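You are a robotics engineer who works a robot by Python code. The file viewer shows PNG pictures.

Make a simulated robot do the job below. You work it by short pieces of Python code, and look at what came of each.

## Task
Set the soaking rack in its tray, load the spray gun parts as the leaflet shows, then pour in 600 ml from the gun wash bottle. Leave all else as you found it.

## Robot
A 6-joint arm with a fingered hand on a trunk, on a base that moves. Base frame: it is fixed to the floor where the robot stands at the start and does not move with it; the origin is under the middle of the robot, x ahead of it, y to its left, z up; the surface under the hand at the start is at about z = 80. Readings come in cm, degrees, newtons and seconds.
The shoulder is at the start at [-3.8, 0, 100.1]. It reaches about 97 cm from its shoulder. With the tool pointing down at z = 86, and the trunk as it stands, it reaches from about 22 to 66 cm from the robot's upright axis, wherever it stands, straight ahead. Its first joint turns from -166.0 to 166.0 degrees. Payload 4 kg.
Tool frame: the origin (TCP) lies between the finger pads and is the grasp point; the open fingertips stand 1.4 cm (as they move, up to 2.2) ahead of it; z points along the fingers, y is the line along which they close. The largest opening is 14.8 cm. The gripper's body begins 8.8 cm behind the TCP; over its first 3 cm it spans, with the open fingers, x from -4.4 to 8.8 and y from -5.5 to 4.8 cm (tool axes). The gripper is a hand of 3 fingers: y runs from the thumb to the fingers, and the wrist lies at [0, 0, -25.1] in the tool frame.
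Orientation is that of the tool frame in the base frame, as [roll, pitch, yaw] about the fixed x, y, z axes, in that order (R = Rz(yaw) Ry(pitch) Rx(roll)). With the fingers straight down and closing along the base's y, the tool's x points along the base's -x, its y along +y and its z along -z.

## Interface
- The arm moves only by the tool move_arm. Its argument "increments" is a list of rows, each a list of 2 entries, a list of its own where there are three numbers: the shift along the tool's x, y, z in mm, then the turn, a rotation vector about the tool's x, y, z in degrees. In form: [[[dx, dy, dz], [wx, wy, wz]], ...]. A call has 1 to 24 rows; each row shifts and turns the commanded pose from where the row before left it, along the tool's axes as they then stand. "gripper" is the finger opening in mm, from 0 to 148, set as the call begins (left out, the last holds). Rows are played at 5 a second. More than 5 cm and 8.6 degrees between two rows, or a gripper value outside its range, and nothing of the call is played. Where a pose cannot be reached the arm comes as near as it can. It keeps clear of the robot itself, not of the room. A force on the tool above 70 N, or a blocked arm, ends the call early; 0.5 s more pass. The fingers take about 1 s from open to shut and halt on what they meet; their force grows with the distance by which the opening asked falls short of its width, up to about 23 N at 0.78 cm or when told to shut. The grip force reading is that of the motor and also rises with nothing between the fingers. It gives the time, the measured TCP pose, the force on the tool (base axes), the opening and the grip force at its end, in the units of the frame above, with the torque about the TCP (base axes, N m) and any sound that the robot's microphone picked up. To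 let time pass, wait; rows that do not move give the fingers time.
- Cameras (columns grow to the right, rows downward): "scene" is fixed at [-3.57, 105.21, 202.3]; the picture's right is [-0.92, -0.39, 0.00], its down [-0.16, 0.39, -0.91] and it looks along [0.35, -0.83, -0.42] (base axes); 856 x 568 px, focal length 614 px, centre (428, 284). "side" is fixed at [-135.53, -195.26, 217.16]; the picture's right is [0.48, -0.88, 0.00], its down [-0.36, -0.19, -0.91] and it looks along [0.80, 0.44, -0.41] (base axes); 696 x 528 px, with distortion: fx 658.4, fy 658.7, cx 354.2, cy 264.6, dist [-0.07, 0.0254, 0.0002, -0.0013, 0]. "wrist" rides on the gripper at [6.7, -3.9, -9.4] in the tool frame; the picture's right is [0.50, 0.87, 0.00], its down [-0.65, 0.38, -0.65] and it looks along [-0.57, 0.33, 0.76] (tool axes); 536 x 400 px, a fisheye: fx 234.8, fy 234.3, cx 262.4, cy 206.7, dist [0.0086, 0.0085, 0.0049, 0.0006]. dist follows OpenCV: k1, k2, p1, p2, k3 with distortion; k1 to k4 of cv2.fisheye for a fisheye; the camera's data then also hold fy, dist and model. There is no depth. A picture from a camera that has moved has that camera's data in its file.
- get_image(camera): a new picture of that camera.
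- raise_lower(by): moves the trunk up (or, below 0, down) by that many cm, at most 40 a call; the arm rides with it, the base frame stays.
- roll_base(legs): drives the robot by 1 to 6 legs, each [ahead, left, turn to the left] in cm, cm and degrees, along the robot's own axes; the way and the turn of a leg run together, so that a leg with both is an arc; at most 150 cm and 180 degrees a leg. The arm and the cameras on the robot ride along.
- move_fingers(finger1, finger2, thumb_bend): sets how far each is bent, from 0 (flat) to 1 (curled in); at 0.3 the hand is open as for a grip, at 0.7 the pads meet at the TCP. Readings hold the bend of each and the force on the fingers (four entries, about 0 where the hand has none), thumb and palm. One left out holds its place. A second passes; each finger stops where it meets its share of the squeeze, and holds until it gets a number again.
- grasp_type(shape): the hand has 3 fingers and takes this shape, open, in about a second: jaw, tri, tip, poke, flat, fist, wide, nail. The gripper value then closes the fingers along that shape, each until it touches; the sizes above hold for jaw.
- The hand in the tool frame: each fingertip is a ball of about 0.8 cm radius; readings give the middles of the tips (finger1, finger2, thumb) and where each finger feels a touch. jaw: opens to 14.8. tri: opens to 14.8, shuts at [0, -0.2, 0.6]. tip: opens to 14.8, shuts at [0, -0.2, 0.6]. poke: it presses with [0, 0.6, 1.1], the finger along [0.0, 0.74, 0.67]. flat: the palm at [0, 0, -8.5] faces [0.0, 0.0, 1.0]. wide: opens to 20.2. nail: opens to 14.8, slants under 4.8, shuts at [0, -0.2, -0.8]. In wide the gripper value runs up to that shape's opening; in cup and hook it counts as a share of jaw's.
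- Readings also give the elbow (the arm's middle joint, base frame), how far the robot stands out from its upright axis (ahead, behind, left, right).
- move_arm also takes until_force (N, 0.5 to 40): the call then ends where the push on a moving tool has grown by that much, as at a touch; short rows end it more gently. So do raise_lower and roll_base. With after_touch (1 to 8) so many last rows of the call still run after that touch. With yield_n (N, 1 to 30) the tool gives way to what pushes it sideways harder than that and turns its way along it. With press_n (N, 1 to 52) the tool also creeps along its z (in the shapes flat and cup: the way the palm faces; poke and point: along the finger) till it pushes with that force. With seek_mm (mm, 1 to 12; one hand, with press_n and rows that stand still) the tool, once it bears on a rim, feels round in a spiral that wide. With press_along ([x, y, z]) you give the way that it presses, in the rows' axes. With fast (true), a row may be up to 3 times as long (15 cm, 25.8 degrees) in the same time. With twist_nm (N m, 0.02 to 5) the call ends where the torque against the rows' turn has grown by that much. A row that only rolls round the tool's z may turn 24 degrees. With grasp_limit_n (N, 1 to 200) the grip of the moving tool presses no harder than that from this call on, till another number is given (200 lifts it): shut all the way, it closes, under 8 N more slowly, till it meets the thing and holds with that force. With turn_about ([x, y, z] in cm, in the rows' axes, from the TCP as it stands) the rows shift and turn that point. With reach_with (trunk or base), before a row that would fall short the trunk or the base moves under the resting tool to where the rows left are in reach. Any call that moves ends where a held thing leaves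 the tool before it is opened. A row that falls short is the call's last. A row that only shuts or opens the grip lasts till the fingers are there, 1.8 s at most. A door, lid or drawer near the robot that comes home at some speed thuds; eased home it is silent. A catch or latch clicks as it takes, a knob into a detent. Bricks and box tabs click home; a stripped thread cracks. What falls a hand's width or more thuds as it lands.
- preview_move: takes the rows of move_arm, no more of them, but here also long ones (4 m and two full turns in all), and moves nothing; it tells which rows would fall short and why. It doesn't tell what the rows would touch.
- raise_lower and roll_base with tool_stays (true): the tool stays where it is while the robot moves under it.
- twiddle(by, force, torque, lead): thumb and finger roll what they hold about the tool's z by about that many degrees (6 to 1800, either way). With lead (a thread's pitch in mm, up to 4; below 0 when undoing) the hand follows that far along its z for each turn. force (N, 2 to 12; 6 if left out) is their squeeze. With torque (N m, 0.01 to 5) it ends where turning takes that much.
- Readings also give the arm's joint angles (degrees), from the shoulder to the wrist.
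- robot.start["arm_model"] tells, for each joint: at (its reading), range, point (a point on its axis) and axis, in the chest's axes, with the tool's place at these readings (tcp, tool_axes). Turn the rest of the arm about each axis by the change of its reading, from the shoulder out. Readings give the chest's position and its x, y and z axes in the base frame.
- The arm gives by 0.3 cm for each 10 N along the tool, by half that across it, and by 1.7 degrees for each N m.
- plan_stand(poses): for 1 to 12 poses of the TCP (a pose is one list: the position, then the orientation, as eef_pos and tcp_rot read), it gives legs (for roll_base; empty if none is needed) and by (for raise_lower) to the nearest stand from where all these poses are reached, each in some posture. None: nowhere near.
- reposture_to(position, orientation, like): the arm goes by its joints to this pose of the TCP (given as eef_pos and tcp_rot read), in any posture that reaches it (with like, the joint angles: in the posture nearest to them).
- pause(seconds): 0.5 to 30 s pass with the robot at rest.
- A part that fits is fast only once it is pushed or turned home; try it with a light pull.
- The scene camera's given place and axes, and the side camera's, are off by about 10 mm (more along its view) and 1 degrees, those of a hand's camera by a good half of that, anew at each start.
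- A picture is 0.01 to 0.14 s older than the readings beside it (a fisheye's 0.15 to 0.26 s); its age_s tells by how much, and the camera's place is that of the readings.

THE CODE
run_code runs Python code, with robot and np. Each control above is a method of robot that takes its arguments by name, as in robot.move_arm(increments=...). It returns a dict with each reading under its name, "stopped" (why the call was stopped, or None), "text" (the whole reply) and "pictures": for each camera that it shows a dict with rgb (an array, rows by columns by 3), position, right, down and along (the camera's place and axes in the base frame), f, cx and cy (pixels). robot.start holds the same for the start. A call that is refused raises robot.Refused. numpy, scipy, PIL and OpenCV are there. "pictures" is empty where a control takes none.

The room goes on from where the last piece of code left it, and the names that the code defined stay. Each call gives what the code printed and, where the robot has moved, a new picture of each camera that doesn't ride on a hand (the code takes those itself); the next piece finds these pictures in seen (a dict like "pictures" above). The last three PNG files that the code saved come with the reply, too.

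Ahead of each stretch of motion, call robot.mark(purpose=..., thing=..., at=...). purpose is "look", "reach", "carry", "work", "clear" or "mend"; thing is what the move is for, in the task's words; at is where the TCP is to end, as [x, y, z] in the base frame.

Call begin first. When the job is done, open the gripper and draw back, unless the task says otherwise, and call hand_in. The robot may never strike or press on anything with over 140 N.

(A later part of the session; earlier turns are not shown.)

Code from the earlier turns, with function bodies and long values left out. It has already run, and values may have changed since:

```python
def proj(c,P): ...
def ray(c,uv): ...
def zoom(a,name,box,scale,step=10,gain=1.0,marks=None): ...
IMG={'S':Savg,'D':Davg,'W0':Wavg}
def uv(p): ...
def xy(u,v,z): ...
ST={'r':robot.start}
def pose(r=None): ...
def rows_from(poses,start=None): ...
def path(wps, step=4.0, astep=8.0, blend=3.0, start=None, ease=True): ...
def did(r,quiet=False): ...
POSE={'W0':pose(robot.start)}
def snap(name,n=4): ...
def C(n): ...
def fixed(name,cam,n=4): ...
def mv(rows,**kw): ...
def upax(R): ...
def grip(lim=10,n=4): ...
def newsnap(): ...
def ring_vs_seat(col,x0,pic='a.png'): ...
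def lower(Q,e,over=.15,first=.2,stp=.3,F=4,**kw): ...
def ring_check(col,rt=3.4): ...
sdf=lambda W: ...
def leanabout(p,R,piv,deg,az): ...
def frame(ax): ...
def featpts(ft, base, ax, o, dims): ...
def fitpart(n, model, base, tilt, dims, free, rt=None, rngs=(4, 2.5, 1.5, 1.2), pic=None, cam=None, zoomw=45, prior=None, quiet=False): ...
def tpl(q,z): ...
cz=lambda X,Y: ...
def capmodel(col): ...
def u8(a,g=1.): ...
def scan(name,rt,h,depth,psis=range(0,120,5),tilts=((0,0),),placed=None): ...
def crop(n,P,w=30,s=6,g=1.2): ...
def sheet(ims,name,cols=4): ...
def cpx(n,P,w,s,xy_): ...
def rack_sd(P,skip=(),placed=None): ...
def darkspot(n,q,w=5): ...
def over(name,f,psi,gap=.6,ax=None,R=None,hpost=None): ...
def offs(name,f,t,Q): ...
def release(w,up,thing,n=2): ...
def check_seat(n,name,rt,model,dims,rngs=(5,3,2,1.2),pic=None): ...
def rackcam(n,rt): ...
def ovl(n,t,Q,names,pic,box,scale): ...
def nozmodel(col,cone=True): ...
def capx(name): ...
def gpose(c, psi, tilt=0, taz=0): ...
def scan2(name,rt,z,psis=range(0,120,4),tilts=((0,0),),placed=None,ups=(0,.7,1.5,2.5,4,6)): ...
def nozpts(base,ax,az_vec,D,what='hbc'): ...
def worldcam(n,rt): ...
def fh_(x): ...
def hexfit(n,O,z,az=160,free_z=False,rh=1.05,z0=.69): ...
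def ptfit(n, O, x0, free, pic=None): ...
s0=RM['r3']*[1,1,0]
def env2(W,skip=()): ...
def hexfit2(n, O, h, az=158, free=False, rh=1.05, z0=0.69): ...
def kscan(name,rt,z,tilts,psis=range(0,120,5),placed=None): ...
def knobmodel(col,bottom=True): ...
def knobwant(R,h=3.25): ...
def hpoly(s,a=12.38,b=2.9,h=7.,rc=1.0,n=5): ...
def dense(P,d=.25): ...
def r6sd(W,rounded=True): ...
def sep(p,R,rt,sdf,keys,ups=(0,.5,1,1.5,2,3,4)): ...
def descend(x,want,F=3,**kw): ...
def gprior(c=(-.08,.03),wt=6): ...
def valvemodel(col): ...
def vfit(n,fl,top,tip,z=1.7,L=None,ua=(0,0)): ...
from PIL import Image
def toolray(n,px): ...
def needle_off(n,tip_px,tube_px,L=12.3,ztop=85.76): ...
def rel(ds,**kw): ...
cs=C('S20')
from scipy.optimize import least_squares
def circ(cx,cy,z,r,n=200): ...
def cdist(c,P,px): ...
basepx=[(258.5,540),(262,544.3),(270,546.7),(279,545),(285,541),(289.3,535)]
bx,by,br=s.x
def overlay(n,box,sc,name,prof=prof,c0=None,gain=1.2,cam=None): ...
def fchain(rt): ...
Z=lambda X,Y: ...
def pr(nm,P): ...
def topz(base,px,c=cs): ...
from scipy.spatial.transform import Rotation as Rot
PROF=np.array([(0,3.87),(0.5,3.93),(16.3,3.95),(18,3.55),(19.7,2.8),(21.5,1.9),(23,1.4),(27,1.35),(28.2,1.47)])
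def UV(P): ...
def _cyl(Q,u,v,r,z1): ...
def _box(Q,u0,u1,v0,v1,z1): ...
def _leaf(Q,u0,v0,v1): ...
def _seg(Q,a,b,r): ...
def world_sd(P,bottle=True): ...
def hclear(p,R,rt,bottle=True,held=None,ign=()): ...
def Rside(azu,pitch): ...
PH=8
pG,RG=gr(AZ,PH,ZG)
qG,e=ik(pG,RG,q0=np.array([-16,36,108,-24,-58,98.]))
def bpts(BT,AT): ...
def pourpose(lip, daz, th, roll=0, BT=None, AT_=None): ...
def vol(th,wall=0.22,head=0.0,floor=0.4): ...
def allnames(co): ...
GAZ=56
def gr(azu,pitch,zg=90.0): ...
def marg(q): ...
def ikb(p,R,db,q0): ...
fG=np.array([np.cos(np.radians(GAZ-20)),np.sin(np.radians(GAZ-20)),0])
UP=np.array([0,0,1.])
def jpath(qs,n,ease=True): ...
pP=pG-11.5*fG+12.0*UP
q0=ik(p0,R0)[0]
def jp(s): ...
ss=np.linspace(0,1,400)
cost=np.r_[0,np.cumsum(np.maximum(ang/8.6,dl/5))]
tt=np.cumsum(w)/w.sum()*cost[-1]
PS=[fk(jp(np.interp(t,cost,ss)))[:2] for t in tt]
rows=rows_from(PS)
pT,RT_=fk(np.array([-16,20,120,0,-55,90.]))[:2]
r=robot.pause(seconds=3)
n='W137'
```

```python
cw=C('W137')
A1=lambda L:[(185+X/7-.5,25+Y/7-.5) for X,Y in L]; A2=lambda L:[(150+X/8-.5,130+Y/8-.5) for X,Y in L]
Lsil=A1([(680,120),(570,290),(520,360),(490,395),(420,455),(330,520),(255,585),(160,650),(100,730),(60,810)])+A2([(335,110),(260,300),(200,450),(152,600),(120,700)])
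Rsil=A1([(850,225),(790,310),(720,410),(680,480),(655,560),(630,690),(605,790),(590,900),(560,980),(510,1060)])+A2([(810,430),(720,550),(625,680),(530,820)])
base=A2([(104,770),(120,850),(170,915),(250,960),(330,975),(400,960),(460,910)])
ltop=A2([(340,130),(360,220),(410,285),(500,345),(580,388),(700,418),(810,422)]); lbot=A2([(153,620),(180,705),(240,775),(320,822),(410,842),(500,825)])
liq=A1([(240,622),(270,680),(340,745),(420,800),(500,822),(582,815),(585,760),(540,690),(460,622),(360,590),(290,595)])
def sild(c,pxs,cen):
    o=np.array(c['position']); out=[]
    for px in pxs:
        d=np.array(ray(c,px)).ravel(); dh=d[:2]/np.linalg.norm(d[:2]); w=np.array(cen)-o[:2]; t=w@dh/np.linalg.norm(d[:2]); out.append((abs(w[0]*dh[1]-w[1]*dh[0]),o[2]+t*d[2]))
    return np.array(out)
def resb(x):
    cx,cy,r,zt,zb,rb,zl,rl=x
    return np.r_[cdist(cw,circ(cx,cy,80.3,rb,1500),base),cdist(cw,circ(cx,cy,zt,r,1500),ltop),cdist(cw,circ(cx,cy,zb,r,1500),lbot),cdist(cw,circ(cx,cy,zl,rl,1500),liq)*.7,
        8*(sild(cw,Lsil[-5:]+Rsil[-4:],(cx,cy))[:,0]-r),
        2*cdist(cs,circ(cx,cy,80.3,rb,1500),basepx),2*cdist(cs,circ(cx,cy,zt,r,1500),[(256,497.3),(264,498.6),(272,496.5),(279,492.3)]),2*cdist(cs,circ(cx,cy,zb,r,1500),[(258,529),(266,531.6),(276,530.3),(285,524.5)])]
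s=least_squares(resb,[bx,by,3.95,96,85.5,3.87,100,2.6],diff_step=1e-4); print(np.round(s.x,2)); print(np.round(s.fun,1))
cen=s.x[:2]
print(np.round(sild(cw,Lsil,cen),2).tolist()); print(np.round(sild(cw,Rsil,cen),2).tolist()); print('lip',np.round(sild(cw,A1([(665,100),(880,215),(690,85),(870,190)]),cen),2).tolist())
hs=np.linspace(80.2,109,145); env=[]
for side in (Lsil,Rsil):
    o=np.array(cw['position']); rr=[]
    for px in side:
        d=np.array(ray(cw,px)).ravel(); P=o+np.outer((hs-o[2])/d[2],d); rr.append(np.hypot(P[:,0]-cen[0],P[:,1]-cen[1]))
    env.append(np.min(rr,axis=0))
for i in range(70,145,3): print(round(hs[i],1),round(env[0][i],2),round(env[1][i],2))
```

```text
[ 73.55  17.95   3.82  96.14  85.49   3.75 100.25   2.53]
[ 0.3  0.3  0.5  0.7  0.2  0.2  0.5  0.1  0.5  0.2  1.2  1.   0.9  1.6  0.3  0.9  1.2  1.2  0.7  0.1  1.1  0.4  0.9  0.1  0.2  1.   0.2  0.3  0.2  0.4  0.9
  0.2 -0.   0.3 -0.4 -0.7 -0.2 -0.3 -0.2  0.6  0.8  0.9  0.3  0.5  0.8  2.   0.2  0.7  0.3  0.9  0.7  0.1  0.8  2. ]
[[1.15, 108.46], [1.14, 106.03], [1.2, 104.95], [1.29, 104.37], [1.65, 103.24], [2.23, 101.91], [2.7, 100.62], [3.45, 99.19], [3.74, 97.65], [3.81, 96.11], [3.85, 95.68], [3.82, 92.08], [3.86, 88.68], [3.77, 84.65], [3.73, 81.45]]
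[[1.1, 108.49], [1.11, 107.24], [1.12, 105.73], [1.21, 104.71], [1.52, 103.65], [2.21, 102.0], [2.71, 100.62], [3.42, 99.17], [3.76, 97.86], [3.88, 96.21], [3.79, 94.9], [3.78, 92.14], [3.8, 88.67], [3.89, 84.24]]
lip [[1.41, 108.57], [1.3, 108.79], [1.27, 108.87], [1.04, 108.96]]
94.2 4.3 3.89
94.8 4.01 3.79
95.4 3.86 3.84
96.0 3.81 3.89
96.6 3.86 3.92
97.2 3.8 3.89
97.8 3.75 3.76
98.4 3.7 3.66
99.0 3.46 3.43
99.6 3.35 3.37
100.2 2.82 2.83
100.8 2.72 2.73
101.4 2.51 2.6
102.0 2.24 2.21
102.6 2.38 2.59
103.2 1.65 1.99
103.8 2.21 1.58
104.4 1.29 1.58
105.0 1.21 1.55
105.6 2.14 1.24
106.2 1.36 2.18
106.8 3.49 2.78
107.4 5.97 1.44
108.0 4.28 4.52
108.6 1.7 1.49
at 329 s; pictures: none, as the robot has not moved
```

```python
BOT=np.array([73.55,17.95]); BOT0=BOT.copy(); bx,by=BOT
PROF=np.array([(0,3.72),(0.4,3.8),(17,3.8),(17.7,3.74),(19,3.43),(20.45,2.75),(21.8,2.2),(23.3,1.55),(24.4,1.23),(25,1.15),(28.2,1.12),(28.4,1.35),(28.7,1.35)])
GC=np.array([0,-1.72,-1.3]); ZG=90.3
pG,RG=gr(GAZ,PH,ZG)
wps=[(pG-6.5*fG+6.3*UP,RG),(pG-3.2*fG+2.2*UP,RG)]
P1=path(wps,step=2.2,blend=2.0)
for p,R in P1+[(pG-1.5*fG+.7*UP,RG),(pG,RG)]: print(np.round(uv(p),1),hclear(p,R,8.2)[:3])
robot.mark(purpose='reach',thing='gun wash bottle',at=[float(x) for x in pG])
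p0,R0=pose()
seq=[(pG-b*fG+u*UP,RG) for b,u in ((10.6,11),(9.0,9.2),(7.3,7.2),(5.7,5.2),(4.2,3.4),(3.0,2.1),(2.0,1.2),(1.2,.6),(.6,.25),(.2,.05),(0,0),(0,0),(0,0))]
print(min(hclear(p,R,8.2)[0] for p,R in seq)); rows=rows_from(seq); print(robot.preview_move(increments=rows)['text'][:60])
r=mv(rows[:6])
r=mv(rows_from(seq[6:]),until_force=3)
n=newsnap(); print(n,pG)
Image.fromarray(u8(IMG[n])).resize((1072,800),Image.LANCZOS).save('w.png')
```

```text
[ 59.1  33.4 101.1] [(3.68, 'can1', '20'), (6.0, 'dneedle', 't1'), (6.45, 'bottle', '20')]
[59.9 34.5 99.5] [(2.78, 'can1', '20'), (4.66, 'dneedle', 't2'), (5.28, 'bottle', 't0')]
[60.7 35.7 97.9] [(2.55, 'can1', '20'), (3.2, 'dneedle', 't2'), (4.04, 'bottle', 't0')]
[61.5 36.8 96.3] [(2.27, 'dneedle', 't2'), (2.61, 'can1', '20'), (3.12, 'bottle', 't0')]
[62.3 37.9 94.7] [(1.91, 'dneedle', 't2'), (2.38, 'bottle', '20'), (2.76, 'can1', '21')]
[63.  39.  93.1] [(1.6, 'bottle', '10'), (2.0, 'dneedle', 'palm'), (2.9, 'can1', '21')]
[63.3 39.5 92.3] [(1.32, 'bottle', '10'), (2.01, 'dneedle', 'palm'), (3.02, 'can1', '21')]
[64.3 40.9 90.8] [(0.73, 'bottle', '11'), (1.99, 'dneedle', 'palm'), (2.58, 'bench', '20')]
[65.1 42.1 90.1] [(0.57, 'bottle', '11'), (1.88, 'bench', '20'), (2.22, 'dneedle', 'palm')]
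(0.57, 'bottle', '11')
every row is in reach
fingertips at the last pose, as now be
t 331.0 pos [73.16 15.49 92.39] uv [63.45 39.58] psi 113.2 zax [0.802, 0.583, -0.131] F [0.6, -0.2, -0.3] T [0.02, 0.01, 0.0] w 14.82 gf 0.1 ff [0.0, 0.1, 0.0, 0.1, 0.0, 0.0] q [-15.2, 30.2, 0.0, 115.3, -24.3, -59.5, 96.9] STOP: None
   > joints allow a turn about the tool's z of: [70.0, -270.0]
   > stops so far: 1
t 333.2 pos [75.42 17.44 89.97] uv [64.91 42.18] psi 112.3 zax [0.8, 0.584, -0.141] F [-0.7, 0.2, -0.4] T [-0.03, -0.05, 0.01] w 14.82 gf 0.2 ff [0.0, 0.1, 0.0, 0.0, 0.0, 0.1] q [-16.4, 35.1, 0.0, 109.1, -23.3, -57.6, 96.9] STOP: None
   > mean force: [-0.05, -0.24, 0.03]
   > joints allow a turn about the tool's z of: [70.0, -270.0]
   > stops so far: 1
W140 [75.6  17.32 90.12]
at 333 s; pictures: scene, side, w.png
```

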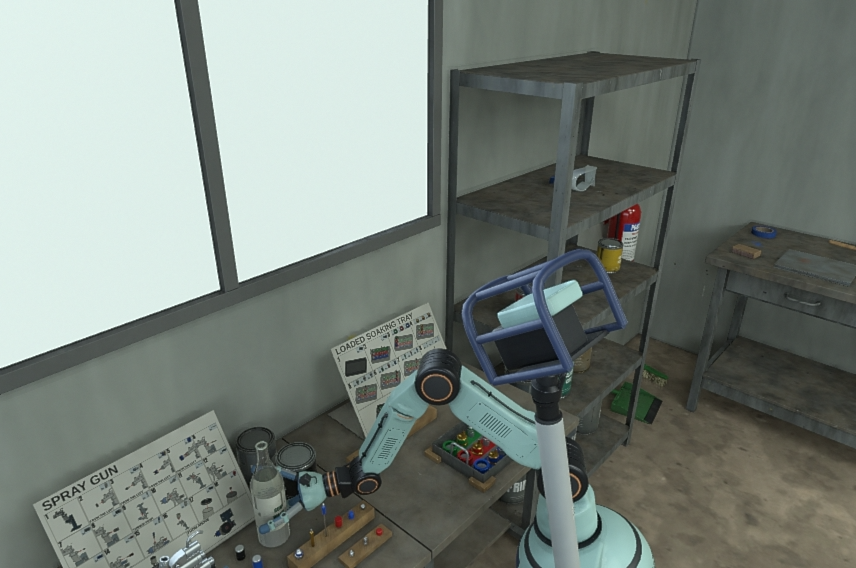

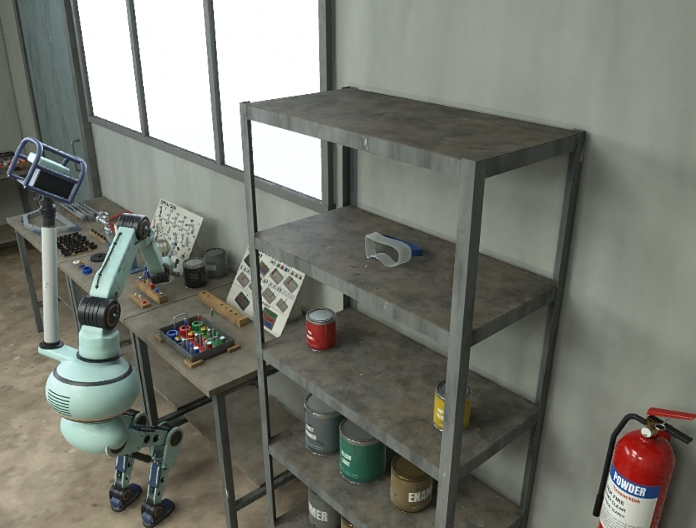

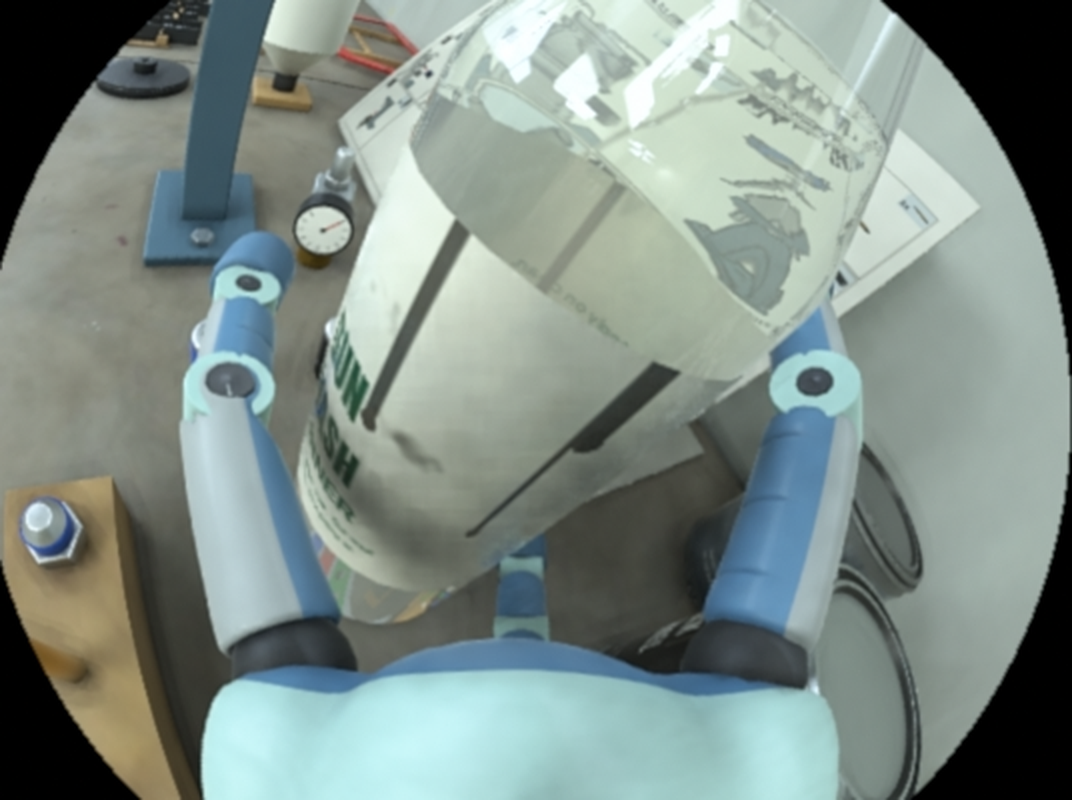

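```python
r=robot.pause(seconds=4); did(r); F0=np.array(r['mean force']); print([k for k in r.keys()])
robot.mark(purpose='reach',thing='gun wash bottle',at=[float(x) for x in pG])
r=grip(200,n=5)
print({k:v for k,v in ST['r'].items() if k in('bend','finger forces','fingertips','touch','grip_force','width','mean force','ft_torque')})
n=newsnap(); print(n)
Image.fromarray(u8(IMG[n])).resize((1072,800),Image.LANCZOS).save('w.png')
```

```text
t 337.2 pos [75.42 17.43 89.97] uv [64.91 42.17] psi 112.3 zax [0.8, 0.584, -0.141] F [0.1, 0.0, 0.7] T [0.02, -0.02, 0.0] w 14.82 gf 0.1 ff [0.0, 0.1, 0.0, 0.0, 0.0, 0.0] q [-16.4, 35.1, 0.0, 109.1, -23.3, -57.6, 96.9] STOP: None
   > mean force: [0.0, 0.03, 0.14]
   > stops so far: 1
['stopped', 'text', 'clock', 'eef_pos', 'tcp_rot', 'force', 'mean force', 'ft_torque', 'width', 'grip_force', 'shape', 'bend', 'finger forces', 'fingertips', 'joint angles', 'elbow', 'trunk travel left (down, up)', 'robot x, y, heading', 'stands out', 'chest position', 'chest axes', 'stops so far', 'pictures']
t 340.9 pos [75.58 17.36 90.19] uv [65.08 42.16] psi 112.2 zax [0.8, 0.583, -0.143] F [3.0, 0.6, 0.3] T [-0.04, 0.02, 0.02] w 8.09 gf 23.4 ff [6.8, 6.5, 0.0, 0.0, 12.2, 0.0] q [-16.5, 35.2, 0.0, 109.0, -23.3, -57.5, 96.9] STOP: None
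   > mean force: [0.52, -0.21, -0.01]
   > touch: [[3.79, 2.04, -0.86], [-3.99, 2.09, 0.21], [0.08, -5.09, -0.15]]
   > joints allow a turn about the tool's z of: [70.0, -270.0]
   > stops so far: 1
[[2.97, 2.03, 0.39], [-3.82, 2.56, 0.5], [0.06, -5.6, 0.62]]
{'mean force': [0.52, -0.21, -0.01], 'ft_torque': [-0.04, 0.02, 0.02], 'width': 8.09, 'grip_force': 23.4, 'bend': [0.55, 0.5, 0.45], 'finger forces': [6.8, 6.5, 0.0, 0.0, 12.2, 0.0], 'fingertips': [[2.97, 2.03, 0.39], [-3.82, 2.56, 0.5], [0.06, -5.6, 0.62]], 'touch': [[3.79, 2.04, -0.86], [-3.99, 2.09, 0.21], [0.08, -5.09, -0.15]]}
W141
at 341 s; pictures: scene, side, w.png
```

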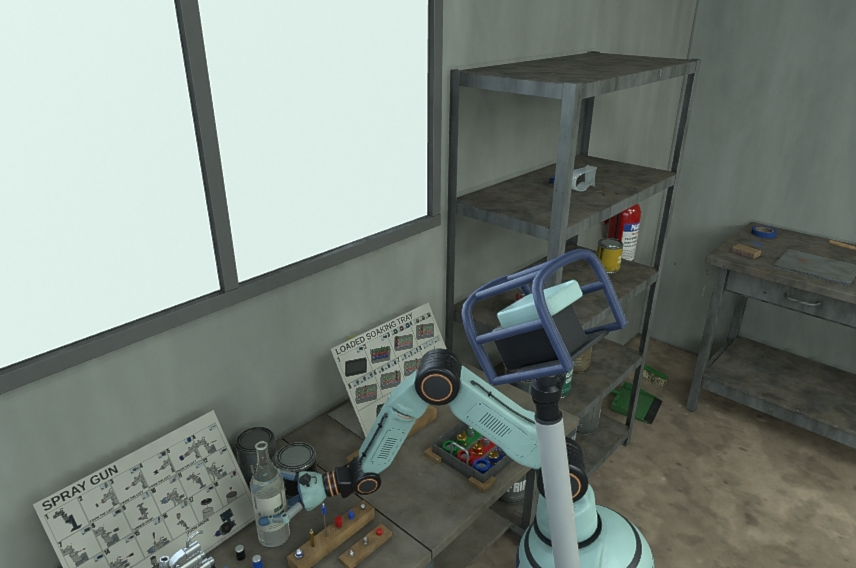

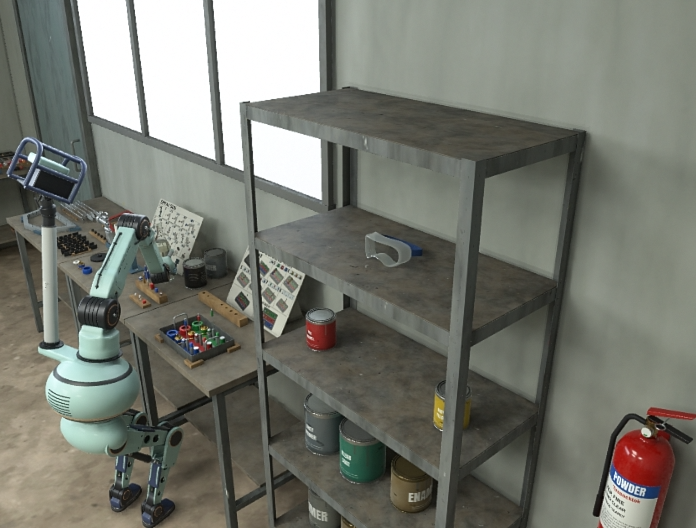

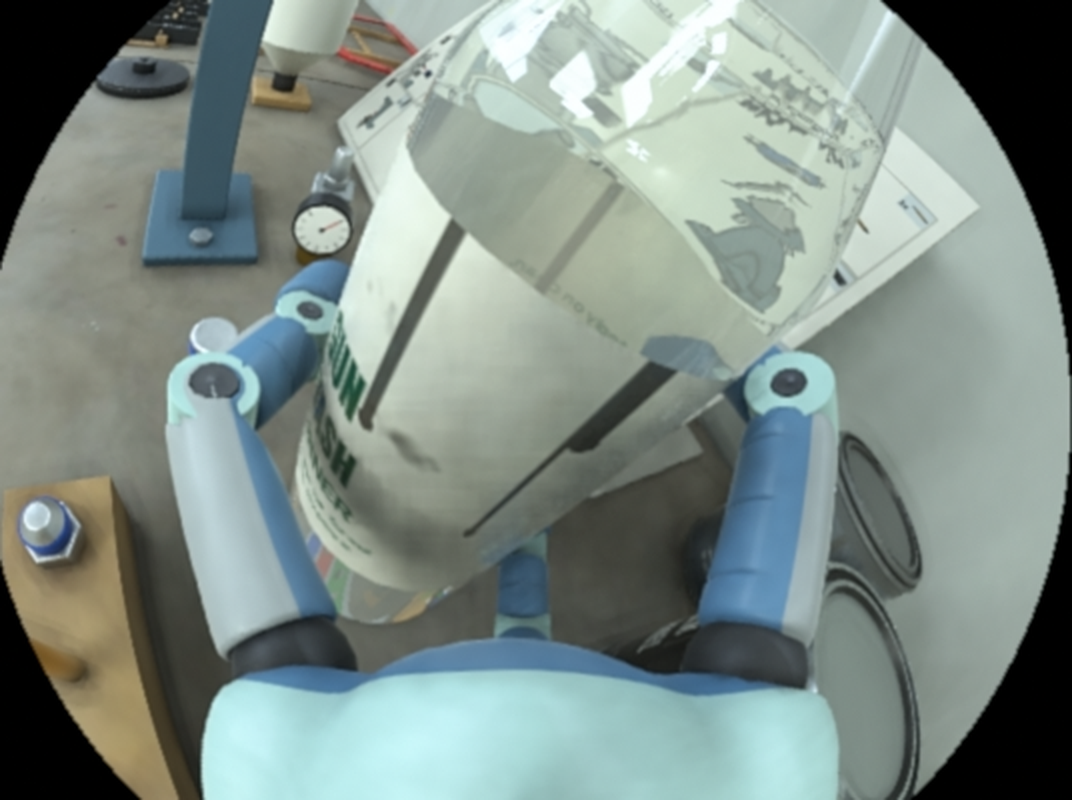

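```python
pB,RB=pose(); 
robot.mark(purpose='carry',thing='gun wash bottle',at=[float(x) for x in xy(55,2,95)])
r=rel([(0,0,.25),(0,0,.4),(0,0,.6),(0,0,.7),(0,0,.5)])
r=robot.pause(seconds=4); did(r)
print({k:v for k,v in ST['r'].items() if k in('bend','finger forces','fingertips','touch','grip_force','width','mean force','ft_torque')})
n=newsnap(); print(n)
Image.fromarray(u8(IMG[n])).resize((1072,800),Image.LANCZOS).save('w.png')
```

```text
t 342.7 pos [75.25 17.39 92.49] uv [64.76 42.08] psi 112.2 zax [0.799, 0.584, -0.144] F [-0.3, 0.4, -10.5] T [0.02, -0.21, 0.0] w 6.8 gf 23.0 ff [18.8, 11.9, 0.0, 0.0, 29.3, 0.0] q [-16.7, 31.9, 0.0, 109.8, -23.7, -55.0, 97.7] STOP: None
   > touch: [[3.15, 2.34, -1.69], [-2.39, 1.65, -0.3], [-0.03, -5.14, -1.69]]
   > joints allow a turn about the tool's z of: [70.0, -270.0]
   > stops so far: 1
t 346.7 pos [75.25 17.38 92.48] uv [64.77 42.07] psi 112.3 zax [0.799, 0.585, -0.143] F [0.0, -0.2, -10.6] T [-0.02, -0.24, 0.0] w 6.81 gf 23.0 ff [19.7, 12.5, 0.0, 0.0, 30.6, 0.0] q [-16.7, 31.9, 0.0, 109.8, -23.7, -55.1, 97.7] STOP: None
   > mean force: [0.02, 0.08, -10.02]
   > touch: [[3.14, 2.41, -1.72], [-2.43, 1.69, -0.3], [0.06, -5.1, -1.77]]
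   > stops so far: 1
{'mean force': [0.02, 0.08, -10.02], 'ft_torque': [-0.02, -0.24, 0.0], 'width': 6.81, 'grip_force': 23.0, 'bend': [0.64, 0.6, 0.45], 'finger forces': [19.7, 12.5, 0.0, 0.0, 30.6, 0.0], 'fingertips': [[1.27, 2.25, 0.0], [-2.1, 1.96, 0.15], [0.06, -5.21, 0.54]], 'touch': [[3.14, 2.41, -1.72], [-2.43, 1.69, -0.3], [0.06, -5.1, -1.77]]}
W142
at 347 s; pictures: scene, side, w.png
```

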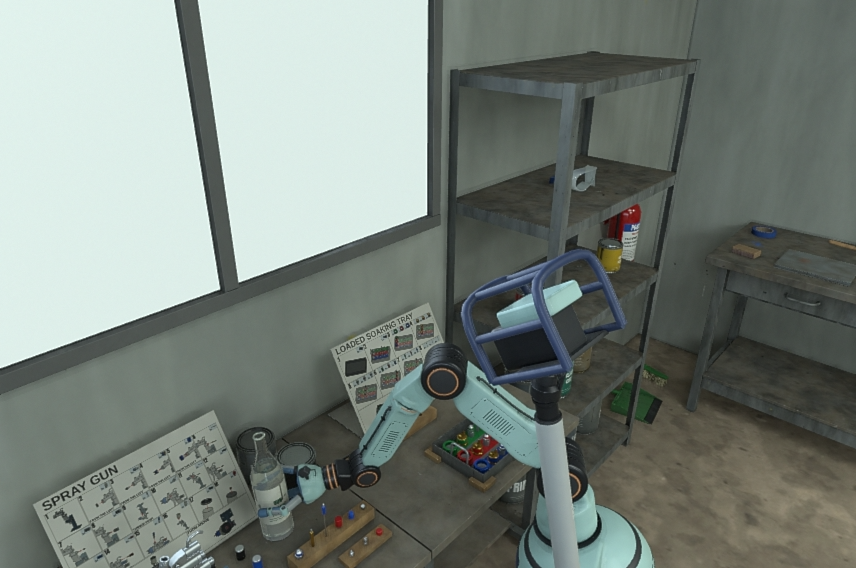

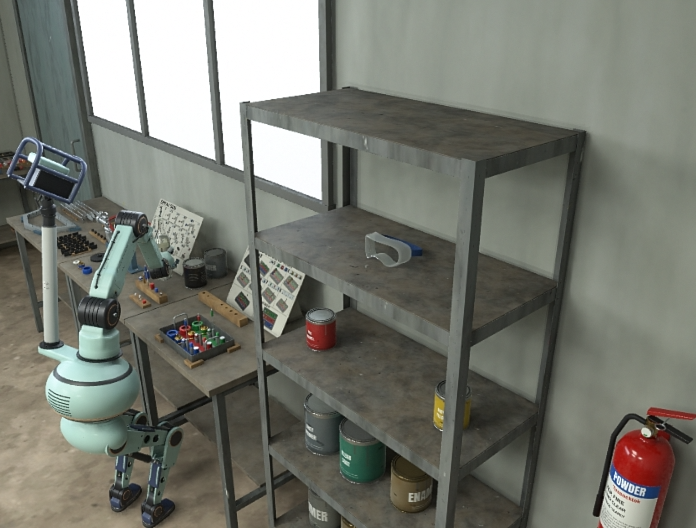

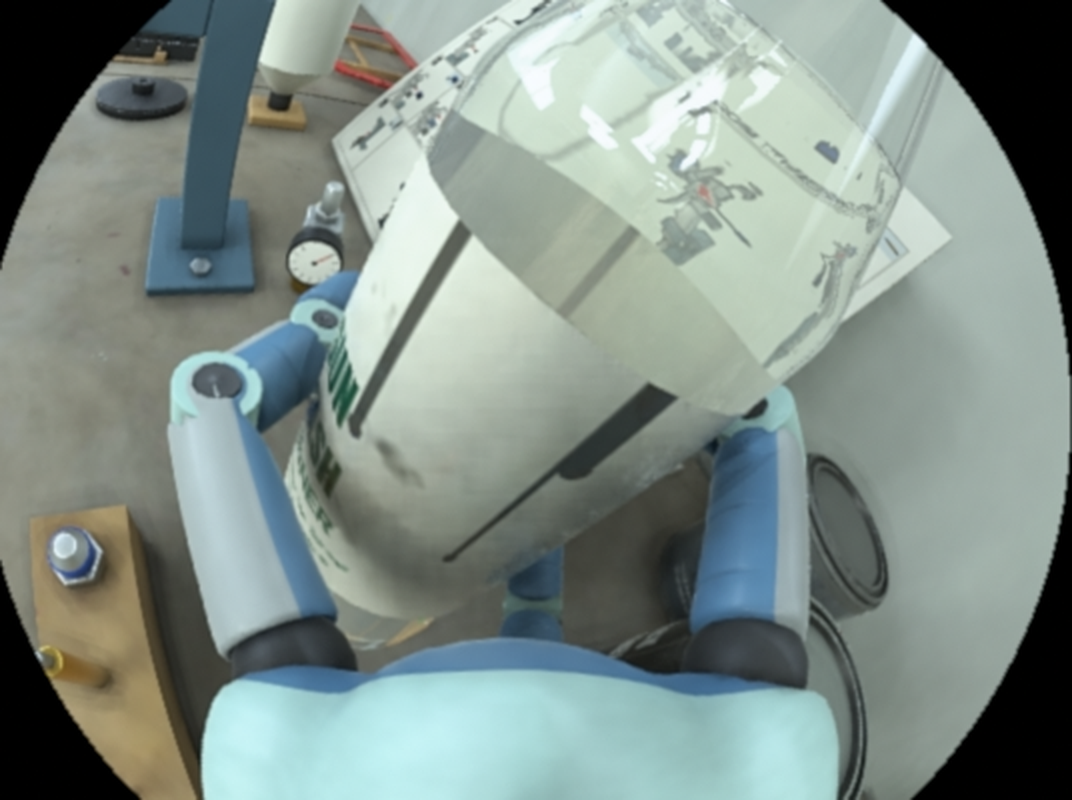

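```python
snap('W143',4); fixed('S22','scene',n=6)
zoom(IMG['S22'],'z1.png',(240,420,320,555),8,10,1.3)
zoom(IMG['W143'],'z2.png',(130,40,470,340),3,20,1.0)
```

```text
at 347 s; pictures: z1.png, z2.png
```

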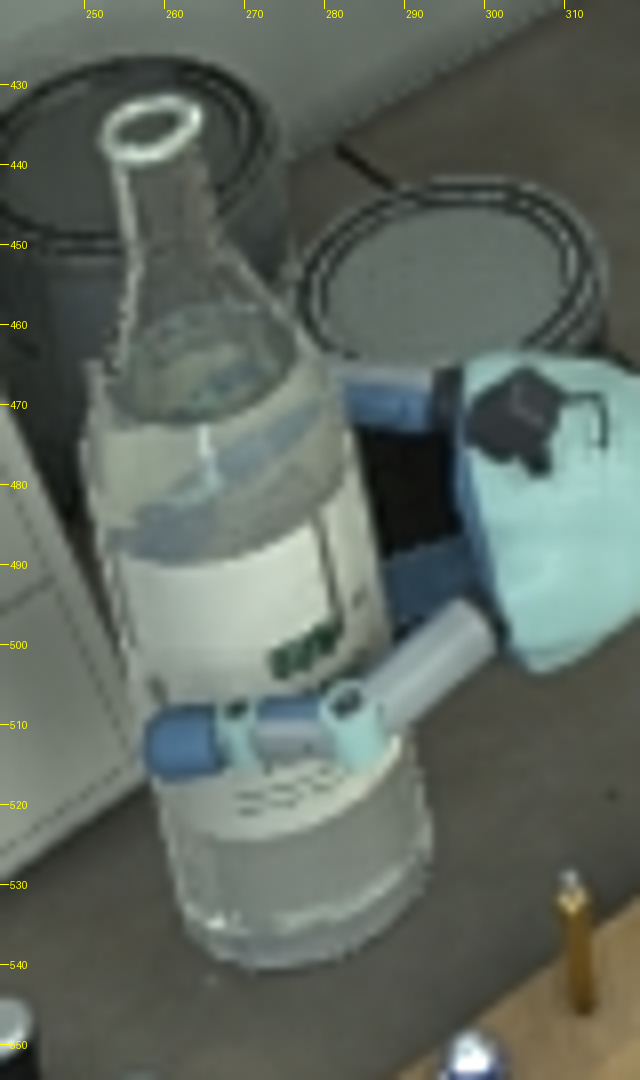

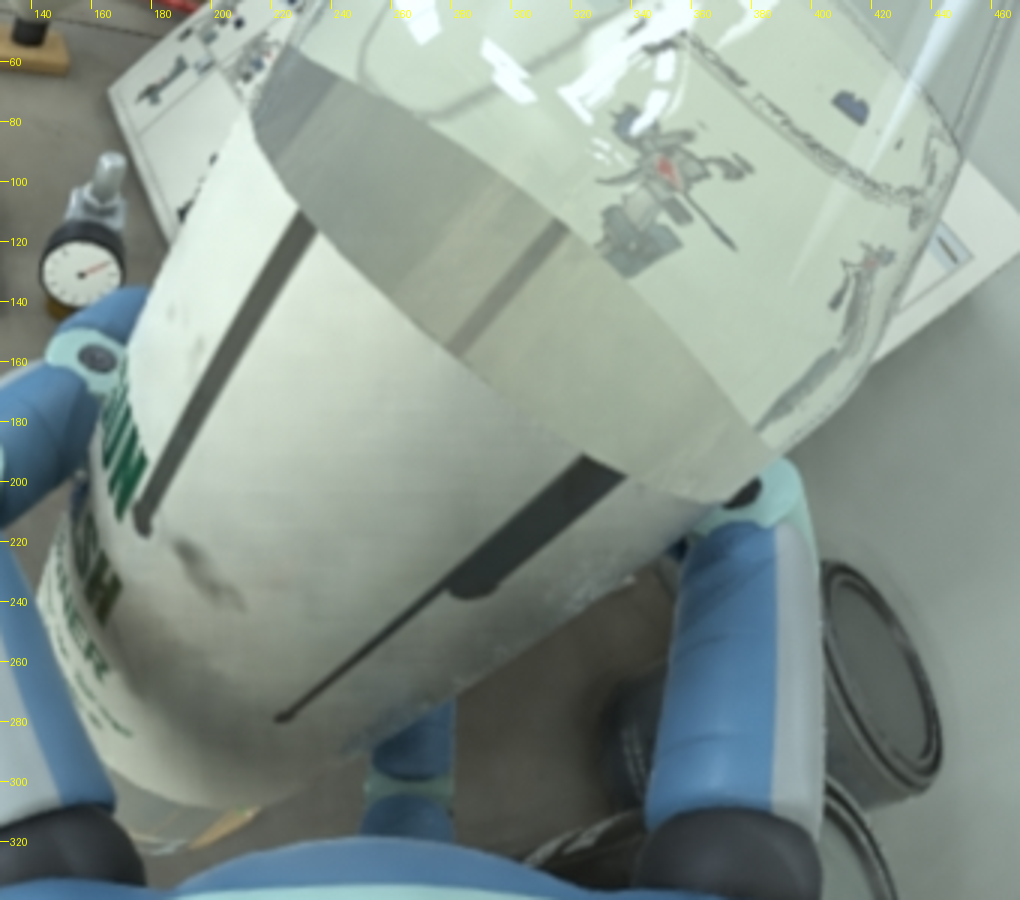

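```python
from scipy.ndimage import gaussian_filter, map_coordinates
RBOT=3.81
def cyl_hit(o,d,c0,ax,r=RBOT):
    w=o-c0; wp=w-ax*(w@ax); dp=d-ax*(d@ax); A_=dp@dp; B_=wp@dp; C_=wp@wp-r*r; D_=B_*B_-A_*C_
    return o+d*(-B_-np.sqrt(D_))/A_
def linedist(c,pxs,c0,ax):
    o=np.array(c['position']); out=[]
    for px in pxs:
        d=np.array(ray(c,px)).ravel(); n_=np.cross(d,ax); out.append(abs((c0-o)@n_)/np.linalg.norm(n_))
    return np.array(out)
zoom(IMG['W140'],'z1.png',(130,40,470,340),3,20,1.0)
```

```text
at 347 s; pictures: z1.png
```

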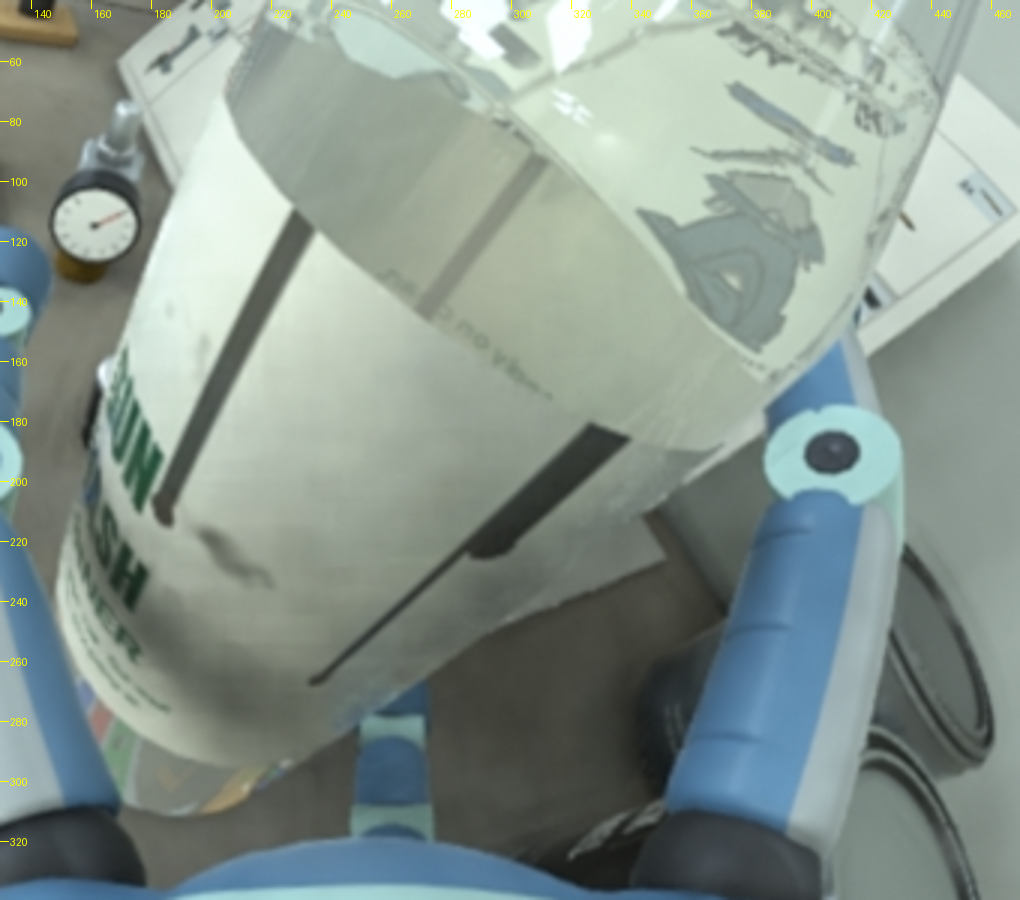

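```python
A3=lambda L:[(130+X/3-.5,40+Y/3-.5) for X,Y in L]
c0_=C('W140')
sil0=A3([(222,96),(180,176),(140,285),(123,340),(75,510),(60,570),(745,425),(690,478),(590,560),(480,637),(420,680),(330,738)])
top0=A3([(226,100),(238,130),(262,170),(294,209),(316,230),(415,313),(592,422),(632,438),(690,451)])
bot0=A3([(57,600),(66,645),(95,698),(140,740),(190,760),(240,768)])
def r0(x): return np.r_[25*(linedist(c0_,sil0,np.r_[x[:2],90],UP)-x[4]),cdist(c0_,circ(x[0],x[1],x[2],x[4],6000),top0),cdist(c0_,circ(x[0],x[1],x[3],x[4],6000),bot0),(x[2]-x[3]-10.65)*10,(x[4]-3.81)*40]
s=least_squares(r0,[*BOT,96.1,85.5,3.81],diff_step=1e-4); print(np.round(s.x,2),np.round(s.fun,1))
b0=np.r_[s.x[:2],80.15+(s.x[2]-96.14)]
f0=A3([(294,209),(316,230),(163,511),(592,422),(632,438),(490,557),(316,681)])
o=np.array(c0_['position']); LF=np.array([cyl_hit(o,np.array(ray(c0_,px)).ravel(),b0,UP)-b0 for px in f0]); print(np.round(LF,2))
def bfit(n,feat,sil,top,bot,x0=None):
    c=C(n); p,R=POSE[n]; p1,R1=POSE['W140']
    t0=R1.T@(b0-p1); Q0=R1.T
    def pose_(x): 
        Q=Rot.from_rotvec(x[3:]).as_matrix()@Q0; mid=t0+Q0[:,2]*10+x[:3]; return mid-Q[:,2]*10,Q
    def res(x):
        t,Q=pose_(x); tw=p+R@t; Qw=R@Q; out=[]
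        for i,px in feat.items(): out+=list(proj(c,tw+Qw@LF[i])[0]-np.array(px))
        if sil: out+=list(25*(linedist(c,sil,tw,Qw[:,2])-RBOT))
        if top: out+=list(cdist(c,tw+circ(0,0,15.99,RBOT,6000)@Qw.T,top))
        if bot: out+=list(cdist(c,tw+circ(0,0,15.99-(s0[2]-s0[3]),RBOT,6000)@Qw.T,bot))
        return np.array(out)
    s_=least_squares(res,np.zeros(6)+1e-3 if x0 is None else x0,diff_step=1e-3,x_scale=[1,1,1,.1,.1,.1]); t,Q=pose_(s_.x)
    print('shift',np.round(s_.x[:3],2),'rot',np.round(np.degrees(s_.x[3:]),1),'rms',round(float(np.sqrt(np.mean(s_.fun**2))),2),'base',np.round(t,2),'axis',np.round(Q[:,2],3),'world axis',np.round(R@Q[:,2],3))
    return t,Q,s_.x
s0=s.x.copy()
feat=dict(enumerate(A3([(299,211),(319,231),(144,522),(585,454),(629,475),(475,598),(283,717)])))
tB,QB,xB=bfit('W143',feat,A3([(245,112),(205,178),(165,255),(38,590),(660,555),(560,622),(470,685)]),A3([(253,128),(268,165),(390,298),(455,358),(700,503)]),A3([(110,770),(160,797),(220,807)]))
p,R=POSE['W143']; tw=p+R@tB; Qw=R@QB
print('base z',tw, 'mouth px',proj(C('S22'),tw+Qw[:,2]*28.7), 'seen (258.2,435.3)')
print('ref: mouth px upright',proj(cs,np.r_[BOT,108.85]),'seen (261,445)')
```

```text
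[73.49 18.   96.06 85.43  3.81] [-0.8  1.2  0.8  0.2 -0.8 -0.7 -0.2  1.3  1.9  0.2 -0.  -2.2  0.1  0.4  0.1  0.5  0.2  0.1  0.2  0.3  0.2  0.   0.   0.2  0.5  0.6  0.8 -0.3  0.1]
[[-3.8   0.25 15.97]
 [-3.81 -0.04 15.98]
 [-3.81  0.07 11.69]
 [-2.75 -2.64 15.99]
 [-2.38 -2.97 16.  ]
 [-2.45 -2.92 13.9 ]
 [-2.72 -2.66 10.26]]
shift [-0.4   0.12 -0.48] rot [-6.5 -3.   3.7] rms 0.52 base [-10.43  -1.95  -0.8 ] axis [ 0.99  0.05 -0.09] world axis [ 0.07 -0.01  1.  ]
base z [72.27 17.6  82.27] mouth px [[258.11 434.63]] seen (258.2,435.3)
ref: mouth px upright [[260.13 444.08]] seen (261,445)
at 347 s; pictures: none, as the robot has not moved
```

```python
BT=tB.copy(); AT=QB[:,2].copy(); HBOT=28.7
def bpts(BT,AT):
    e1=np.array([0,1.,0]); e1=e1-AT*(e1@AT); e1/=np.linalg.norm(e1); e2=np.cross(AT,e1); L=[]
    for h in np.linspace(0,HBOT,22):
        r=np.interp(h,PROF[:,0],PROF[:,1])
        for a in np.radians(np.arange(0,360,20)): L.append(BT+AT*h+r*(np.cos(a)*e1+np.sin(a)*e2))
    return np.array(L)
HB=bpts(BT,AT)
def bottleR(daz,th,roll):
    a=np.radians(daz-20); d=np.array([np.cos(a),np.sin(a),0]); t=np.radians(th)
    ax=d*np.sin(t)+UP*np.cos(t); dn=d*np.cos(t)-UP*np.sin(t); k=np.cross(ax,dn)
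    e1=np.array([0,1.,0]); e1=e1-AT*(e1@AT); e1/=np.linalg.norm(e1); e2=np.cross(AT,e1)
    ro=np.radians(roll); y=dn*np.cos(ro)-k*np.sin(ro); z=np.cross(ax,y)
    return np.c_[ax,y,z]@np.c_[AT,e1,e2].T,ax,dn
def pourpose(lip,daz,th,roll=0):
    R,ax,dn=bottleR(daz,th,roll); mouth=np.array(lip)-1.2*dn
    return mouth-R@(BT+AT*HBOT),R
def vol(th,wall=0.25,head=0.0,floor=0.6):
    hs=np.arange(floor,HBOT,0.05)+.025; r=np.minimum(np.interp(hs,PROF[:,0],PROF[:,1]),np.where(hs>25,1.13,9))-wall; rl=1.13-wall
    t=np.radians(th); s0=(hs*np.cos(t)-(HBOT*np.cos(t)-rl*np.sin(t)+head))/np.sin(t)
    x=np.clip(s0/r,-1,1); A=r*r*(np.arccos(x)-x*np.sqrt(1-x*x)); return A.sum()*.05
def vup(level,wall=.25,floor=.6):
    hs=np.arange(floor,level,.02)+.01; return (np.pi*(np.interp(hs,PROF[:,0],PROF[:,1])-wall)**2).sum()*.02
print('V0',[round(vup(20.1,w)) for w in (.15,.2,.25,.3,.35)])
print([(t,round(vol(t))) for t in (50,60,65,70,72,75,78,80,83,86,88,90,91,92,93,94,95,97)])
for db in ((-12,-8),(-14,-8),(-15,-10)):
  print(db,'put back',np.round(ikb(pG,RG,db,qG)[0]))
  for daz,roll in ((-115,20),(-115,30),(-122,25)):
    q0=np.array([-20,25,125,60,-80,120.])
    for th,z in ((62,98.5),(75,92.8),(85,90),(97,88.6)):
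        p,R=pourpose(xy(47.5,-13.0,z),daz,th,roll); q,e=ikb(p,R,db,q0); q0=q
        if th in(62,97) or db==(-14,-8): print('  ',daz,roll,th,np.round(uv(p),1),np.round(q),hclear(p,R,5.5,False,HB)[:3])
```

```text
V0 [795, 773, 752, 730, 709]
[(50, 805), (60, 804), (65, 803), (70, 797), (72, 788), (75, 766), (78, 726), (80, 684), (83, 580), (86, 449), (88, 357), (90, 267), (91, 224), (92, 182), (93, 142), (94, 106), (95, 74), (97, 32)]
(-12, -8) put back [-20.  50.  75. -25. -38. 104.]
   -115 20 62 [55.2  0.8 89.2] [-26.  27. 119.  83. -70. 123.] [(2.7, 'bench', 'held'), (3.24, 'block', 'held'), (4.07, 'tray', '10')]
   -115 20 97 [56.3  3.1 90.1] [-24.  24. 124.  69. -65. 163.] [(1.58, 'handle-7', 'held'), (3.75, 'tray', 'held'), (5.67, 'bench', '10')]
   -115 30 62 [54.9  0.9 89.1] [-25.  24. 114.  95. -64. 112.] [(2.75, 'bench', 'held'), (3.15, 'block', 'held'), (4.07, 'tray', '10')]
   -115 30 97 [55.9  3.2 89.9] [-22.  18. 124.  74. -53. 156.] [(1.62, 'handle-7', 'held'), (3.72, 'tray', 'held'), (5.52, 'bench', '10')]
   -122 25 62 [56.7 -0.2 89.2] [-24.  28. 110.  95. -69. 114.] [(1.15, 'block', 'held'), (2.71, 'bench', 'held'), (3.81, 'tray', '10')]
   -122 25 97 [58.  2. 90.] [-22.  24. 118.  78. -61. 156.] [(1.98, 'handle-7', 'held'), (3.48, 'tray', 'held'), (5.21, 'block', '20')]
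(-14, -8) put back [-20.  52.  69. -28. -36. 107.]
   -115 20 62 [55.2  0.8 89.2] [-25.  28. 115.  83. -69. 120.] [(2.7, 'bench', 'held'), (3.24, 'block', 'held'), (4.07, 'tray', '10')]
   -115 20 75 [55.9  2.4 87.3] [-24.  30. 115.  78. -66. 137.] [(2.25, 'bench', '20'), (2.43, 'block', 'held'), (2.78, 'handle-7', 'held')]
   -115 20 85 [56.2  3.  87.6] [-24.  29. 117.  74. -65. 148.] [(1.78, 'handle-7', 'held'), (3.05, 'tray', 'held'), (3.28, 'bench', '20')]
   -115 20 97 [56.3  3.1 90.1] [-23.  25. 120.  69. -64. 161.] [(1.58, 'handle-7', 'held'), (3.75, 'tray', 'held'), (5.67, 'bench', '10')]
   -115 30 62 [54.9  0.9 89.1] [-24.  26. 111.  95. -64. 110.] [(2.75, 'bench', 'held'), (3.15, 'block', 'held'), (4.07, 'tray', '10')]
   -115 30 75 [55.6  2.5 87.2] [-23.  26. 113.  88. -58. 127.] [(2.27, 'bench', '20'), (2.57, 'block', 'held'), (2.77, 'handle-7', 'held')]
   -115 30 85 [55.9  3.1 87.5] [-23.  25. 116.  82. -55. 140.] [(1.79, 'handle-7', 'held'), (3.01, 'tray', 'held'), (3.3, 'bench', '20')]
   -115 30 97 [55.9  3.2 89.9] [-21.  20. 120.  74. -52. 154.] [(1.62, 'handle-7', 'held'), (3.72, 'tray', 'held'), (5.52, 'bench', '10')]
   -122 25 62 [56.7 -0.2 89.2] [-23.  30. 106.  95. -69. 112.] [(1.15, 'block', 'held'), (2.71, 'bench', 'held'), (3.81, 'tray', '10')]
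   -122 25 75 [57.6  1.3 87.2] [-22.  31. 107.  90. -64. 128.] [(0.4, 'block', 'held'), (2.24, 'bench', '20'), (2.33, 'tray', '10')]
   -122 25 85 [58.   1.9 87.6] [-22.  29. 110.  85. -62. 140.] [(1.87, 'block', 'held'), (2.23, 'handle-7', 'held'), (2.8, 'tray', 'held')]
   -122 25 97 [58.  2. 90.] [-21.  25. 114.  78. -60. 154.] [(1.98, 'handle-7', 'held'), (3.48, 'tray', 'held'), (5.21, 'block', '20')]
(-15, -10) put back [-21.  55.  63. -28. -32. 108.]
   -115 20 62 [55.2  0.8 89.2] [-26.  30. 111.  85. -70. 118.] [(2.7, 'bench', 'held'), (3.24, 'block', 'held'), (4.07, 'tray', '10')]
   -115 20 97 [56.3  3.1 90.1] [-25.  27. 117.  71. -64. 159.] [(1.58, 'handle-7', 'held'), (3.75, 'tray', 'held'), (5.67, 'bench', '10')]
   -115 30 62 [54.9  0.9 89.1] [-26.  28. 107.  97. -65. 108.] [(2.75, 'bench', 'held'), (3.15, 'block', 'held'), (4.07, 'tray', '10')]
   -115 30 97 [55.9  3.2 89.9] [-23.  22. 117.  77. -53. 152.] [(1.62, 'handle-7', 'held'), (3.72, 'tray', 'held'), (5.52, 'bench', '10')]
   -122 25 62 [56.7 -0.2 89.2] [-24.  32. 102.  97. -70. 110.] [(1.15, 'block', 'held'), (2.71, 'bench', 'held'), (3.81, 'tray', '10')]
   -122 25 97 [58.  2. 90.] [-23.  27. 111.  81. -61. 152.] [(1.98, 'handle-7', 'held'), (3.48, 'tray', 'held'), (5.21, 'block', '20')]
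at 347 s; pictures: none, as the robot has not moved
```

```python
p,R=pose()
def plumb(R):
    a=R@AT; k=np.cross(a,UP); s_=np.linalg.norm(k)
    return Rot.from_rotvec(k/s_*np.arctan2(s_,a@UP)).as_matrix()@R
R1=plumb(R); p1=p+np.array([0,0,14.0])-1.5*fG
PS=path([(p+np.array([0,0,6]),R),(p1,R1)],step=2.2,blend=2)
print(len(PS),[hclear(a,b,5.5,False,HB)[0] for a,b in PS]); print('bottle base',p1+R1@BT)
rows=rows_from(PS); print(robot.preview_move(increments=rows)['text'][:40])
robot.mark(purpose='carry',thing='gun wash bottle',at=[float(x) for x in p1+np.array([-14,-8,0])])
r=mv(rows)
print({k:v for k,v in ST['r'].items() if k in('bend','finger forces','touch')})
if r['stopped'] is None and r['force'][2]<-8:
    r=robot.roll_base(legs=[[-14,-8,0]]); did(r); print(r['robot x, y, heading'])
    print({k:v for k,v in ST['r'].items() if k in('bend','finger forces','touch')})
n=newsnap(); print(n)
Image.fromarray(u8(IMG[n])).resize((1072,800),Image.LANCZOS).save('w.png')
```

```text
8 [(2.08, 'dneedle', 'palm'), (2.56, 'dneedle', 'palm'), (3.56, 'dneedle', 'palm'), (4.85, 'can1', '22'), (6.05, 'can1', '22'), (6.79, 'can1', 'held'), (7.35, 'can1', 'held'), (7.75, 'can1', 'held')]
bottle base [71.77 16.63 96.08]
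every row is in reach
fingertips at the 
t 348.9 pos [ 74.39  16.54 106.46] uv [64.25 40.99] psi 117.8 zax [0.808, 0.582, -0.09] F [0.2, 0.1, -10.6] T [0.01, -0.29, 0.0] w 6.83 gf 22.7 ff [19.4, 13.1, 0.1, 0.0, 31.4, 0.0] q [-17.0, 15.6, 0.0, 111.6, -27.3, -44.8, 102.0] STOP: None
   > touch: [[3.12, 2.37, -1.71], [-2.3, 1.75, -0.17], [0.04, -5.15, -1.61]]
   > joints allow a turn about the tool's z of: [70.0, -270.0]
   > stops so far: 1
{'bend': [0.64, 0.6, 0.45], 'finger forces': [19.4, 13.1, 0.1, 0.0, 31.4, 0.0], 'touch': [[3.12, 2.37, -1.71], [-2.3, 1.75, -0.17], [0.04, -5.15, -1.61]]}
t 350.6 pos [ 60.21   8.72 106.51] uv [53.6  28.79] psi 117.8 zax [0.807, 0.583, -0.092] F [-0.8, -0.4, -10.0] T [-0.02, -0.23, -0.03] w 6.83 gf 22.9 ff [20.2, 13.1, 0.0, 0.1, 32.4, 0.0] q [-17.0, 15.6, 0.0, 111.6, -27.3, -44.8, 102.0] STOP: None
   > touch: [[3.15, 2.38, -1.64], [-2.34, 1.58, -0.23], [-0.06, -5.13, -1.73]]
   > stops so far: 1
[-0.44, -18.35, 0.0]
{'bend': [0.64, 0.6, 0.45], 'finger forces': [20.2, 13.1, 0.0, 0.1, 32.4, 0.0], 'touch': [[3.15, 2.38, -1.64], [-2.34, 1.58, -0.23], [-0.06, -5.13, -1.73]]}
W145
at 351 s; pictures: scene, side, w.png
```

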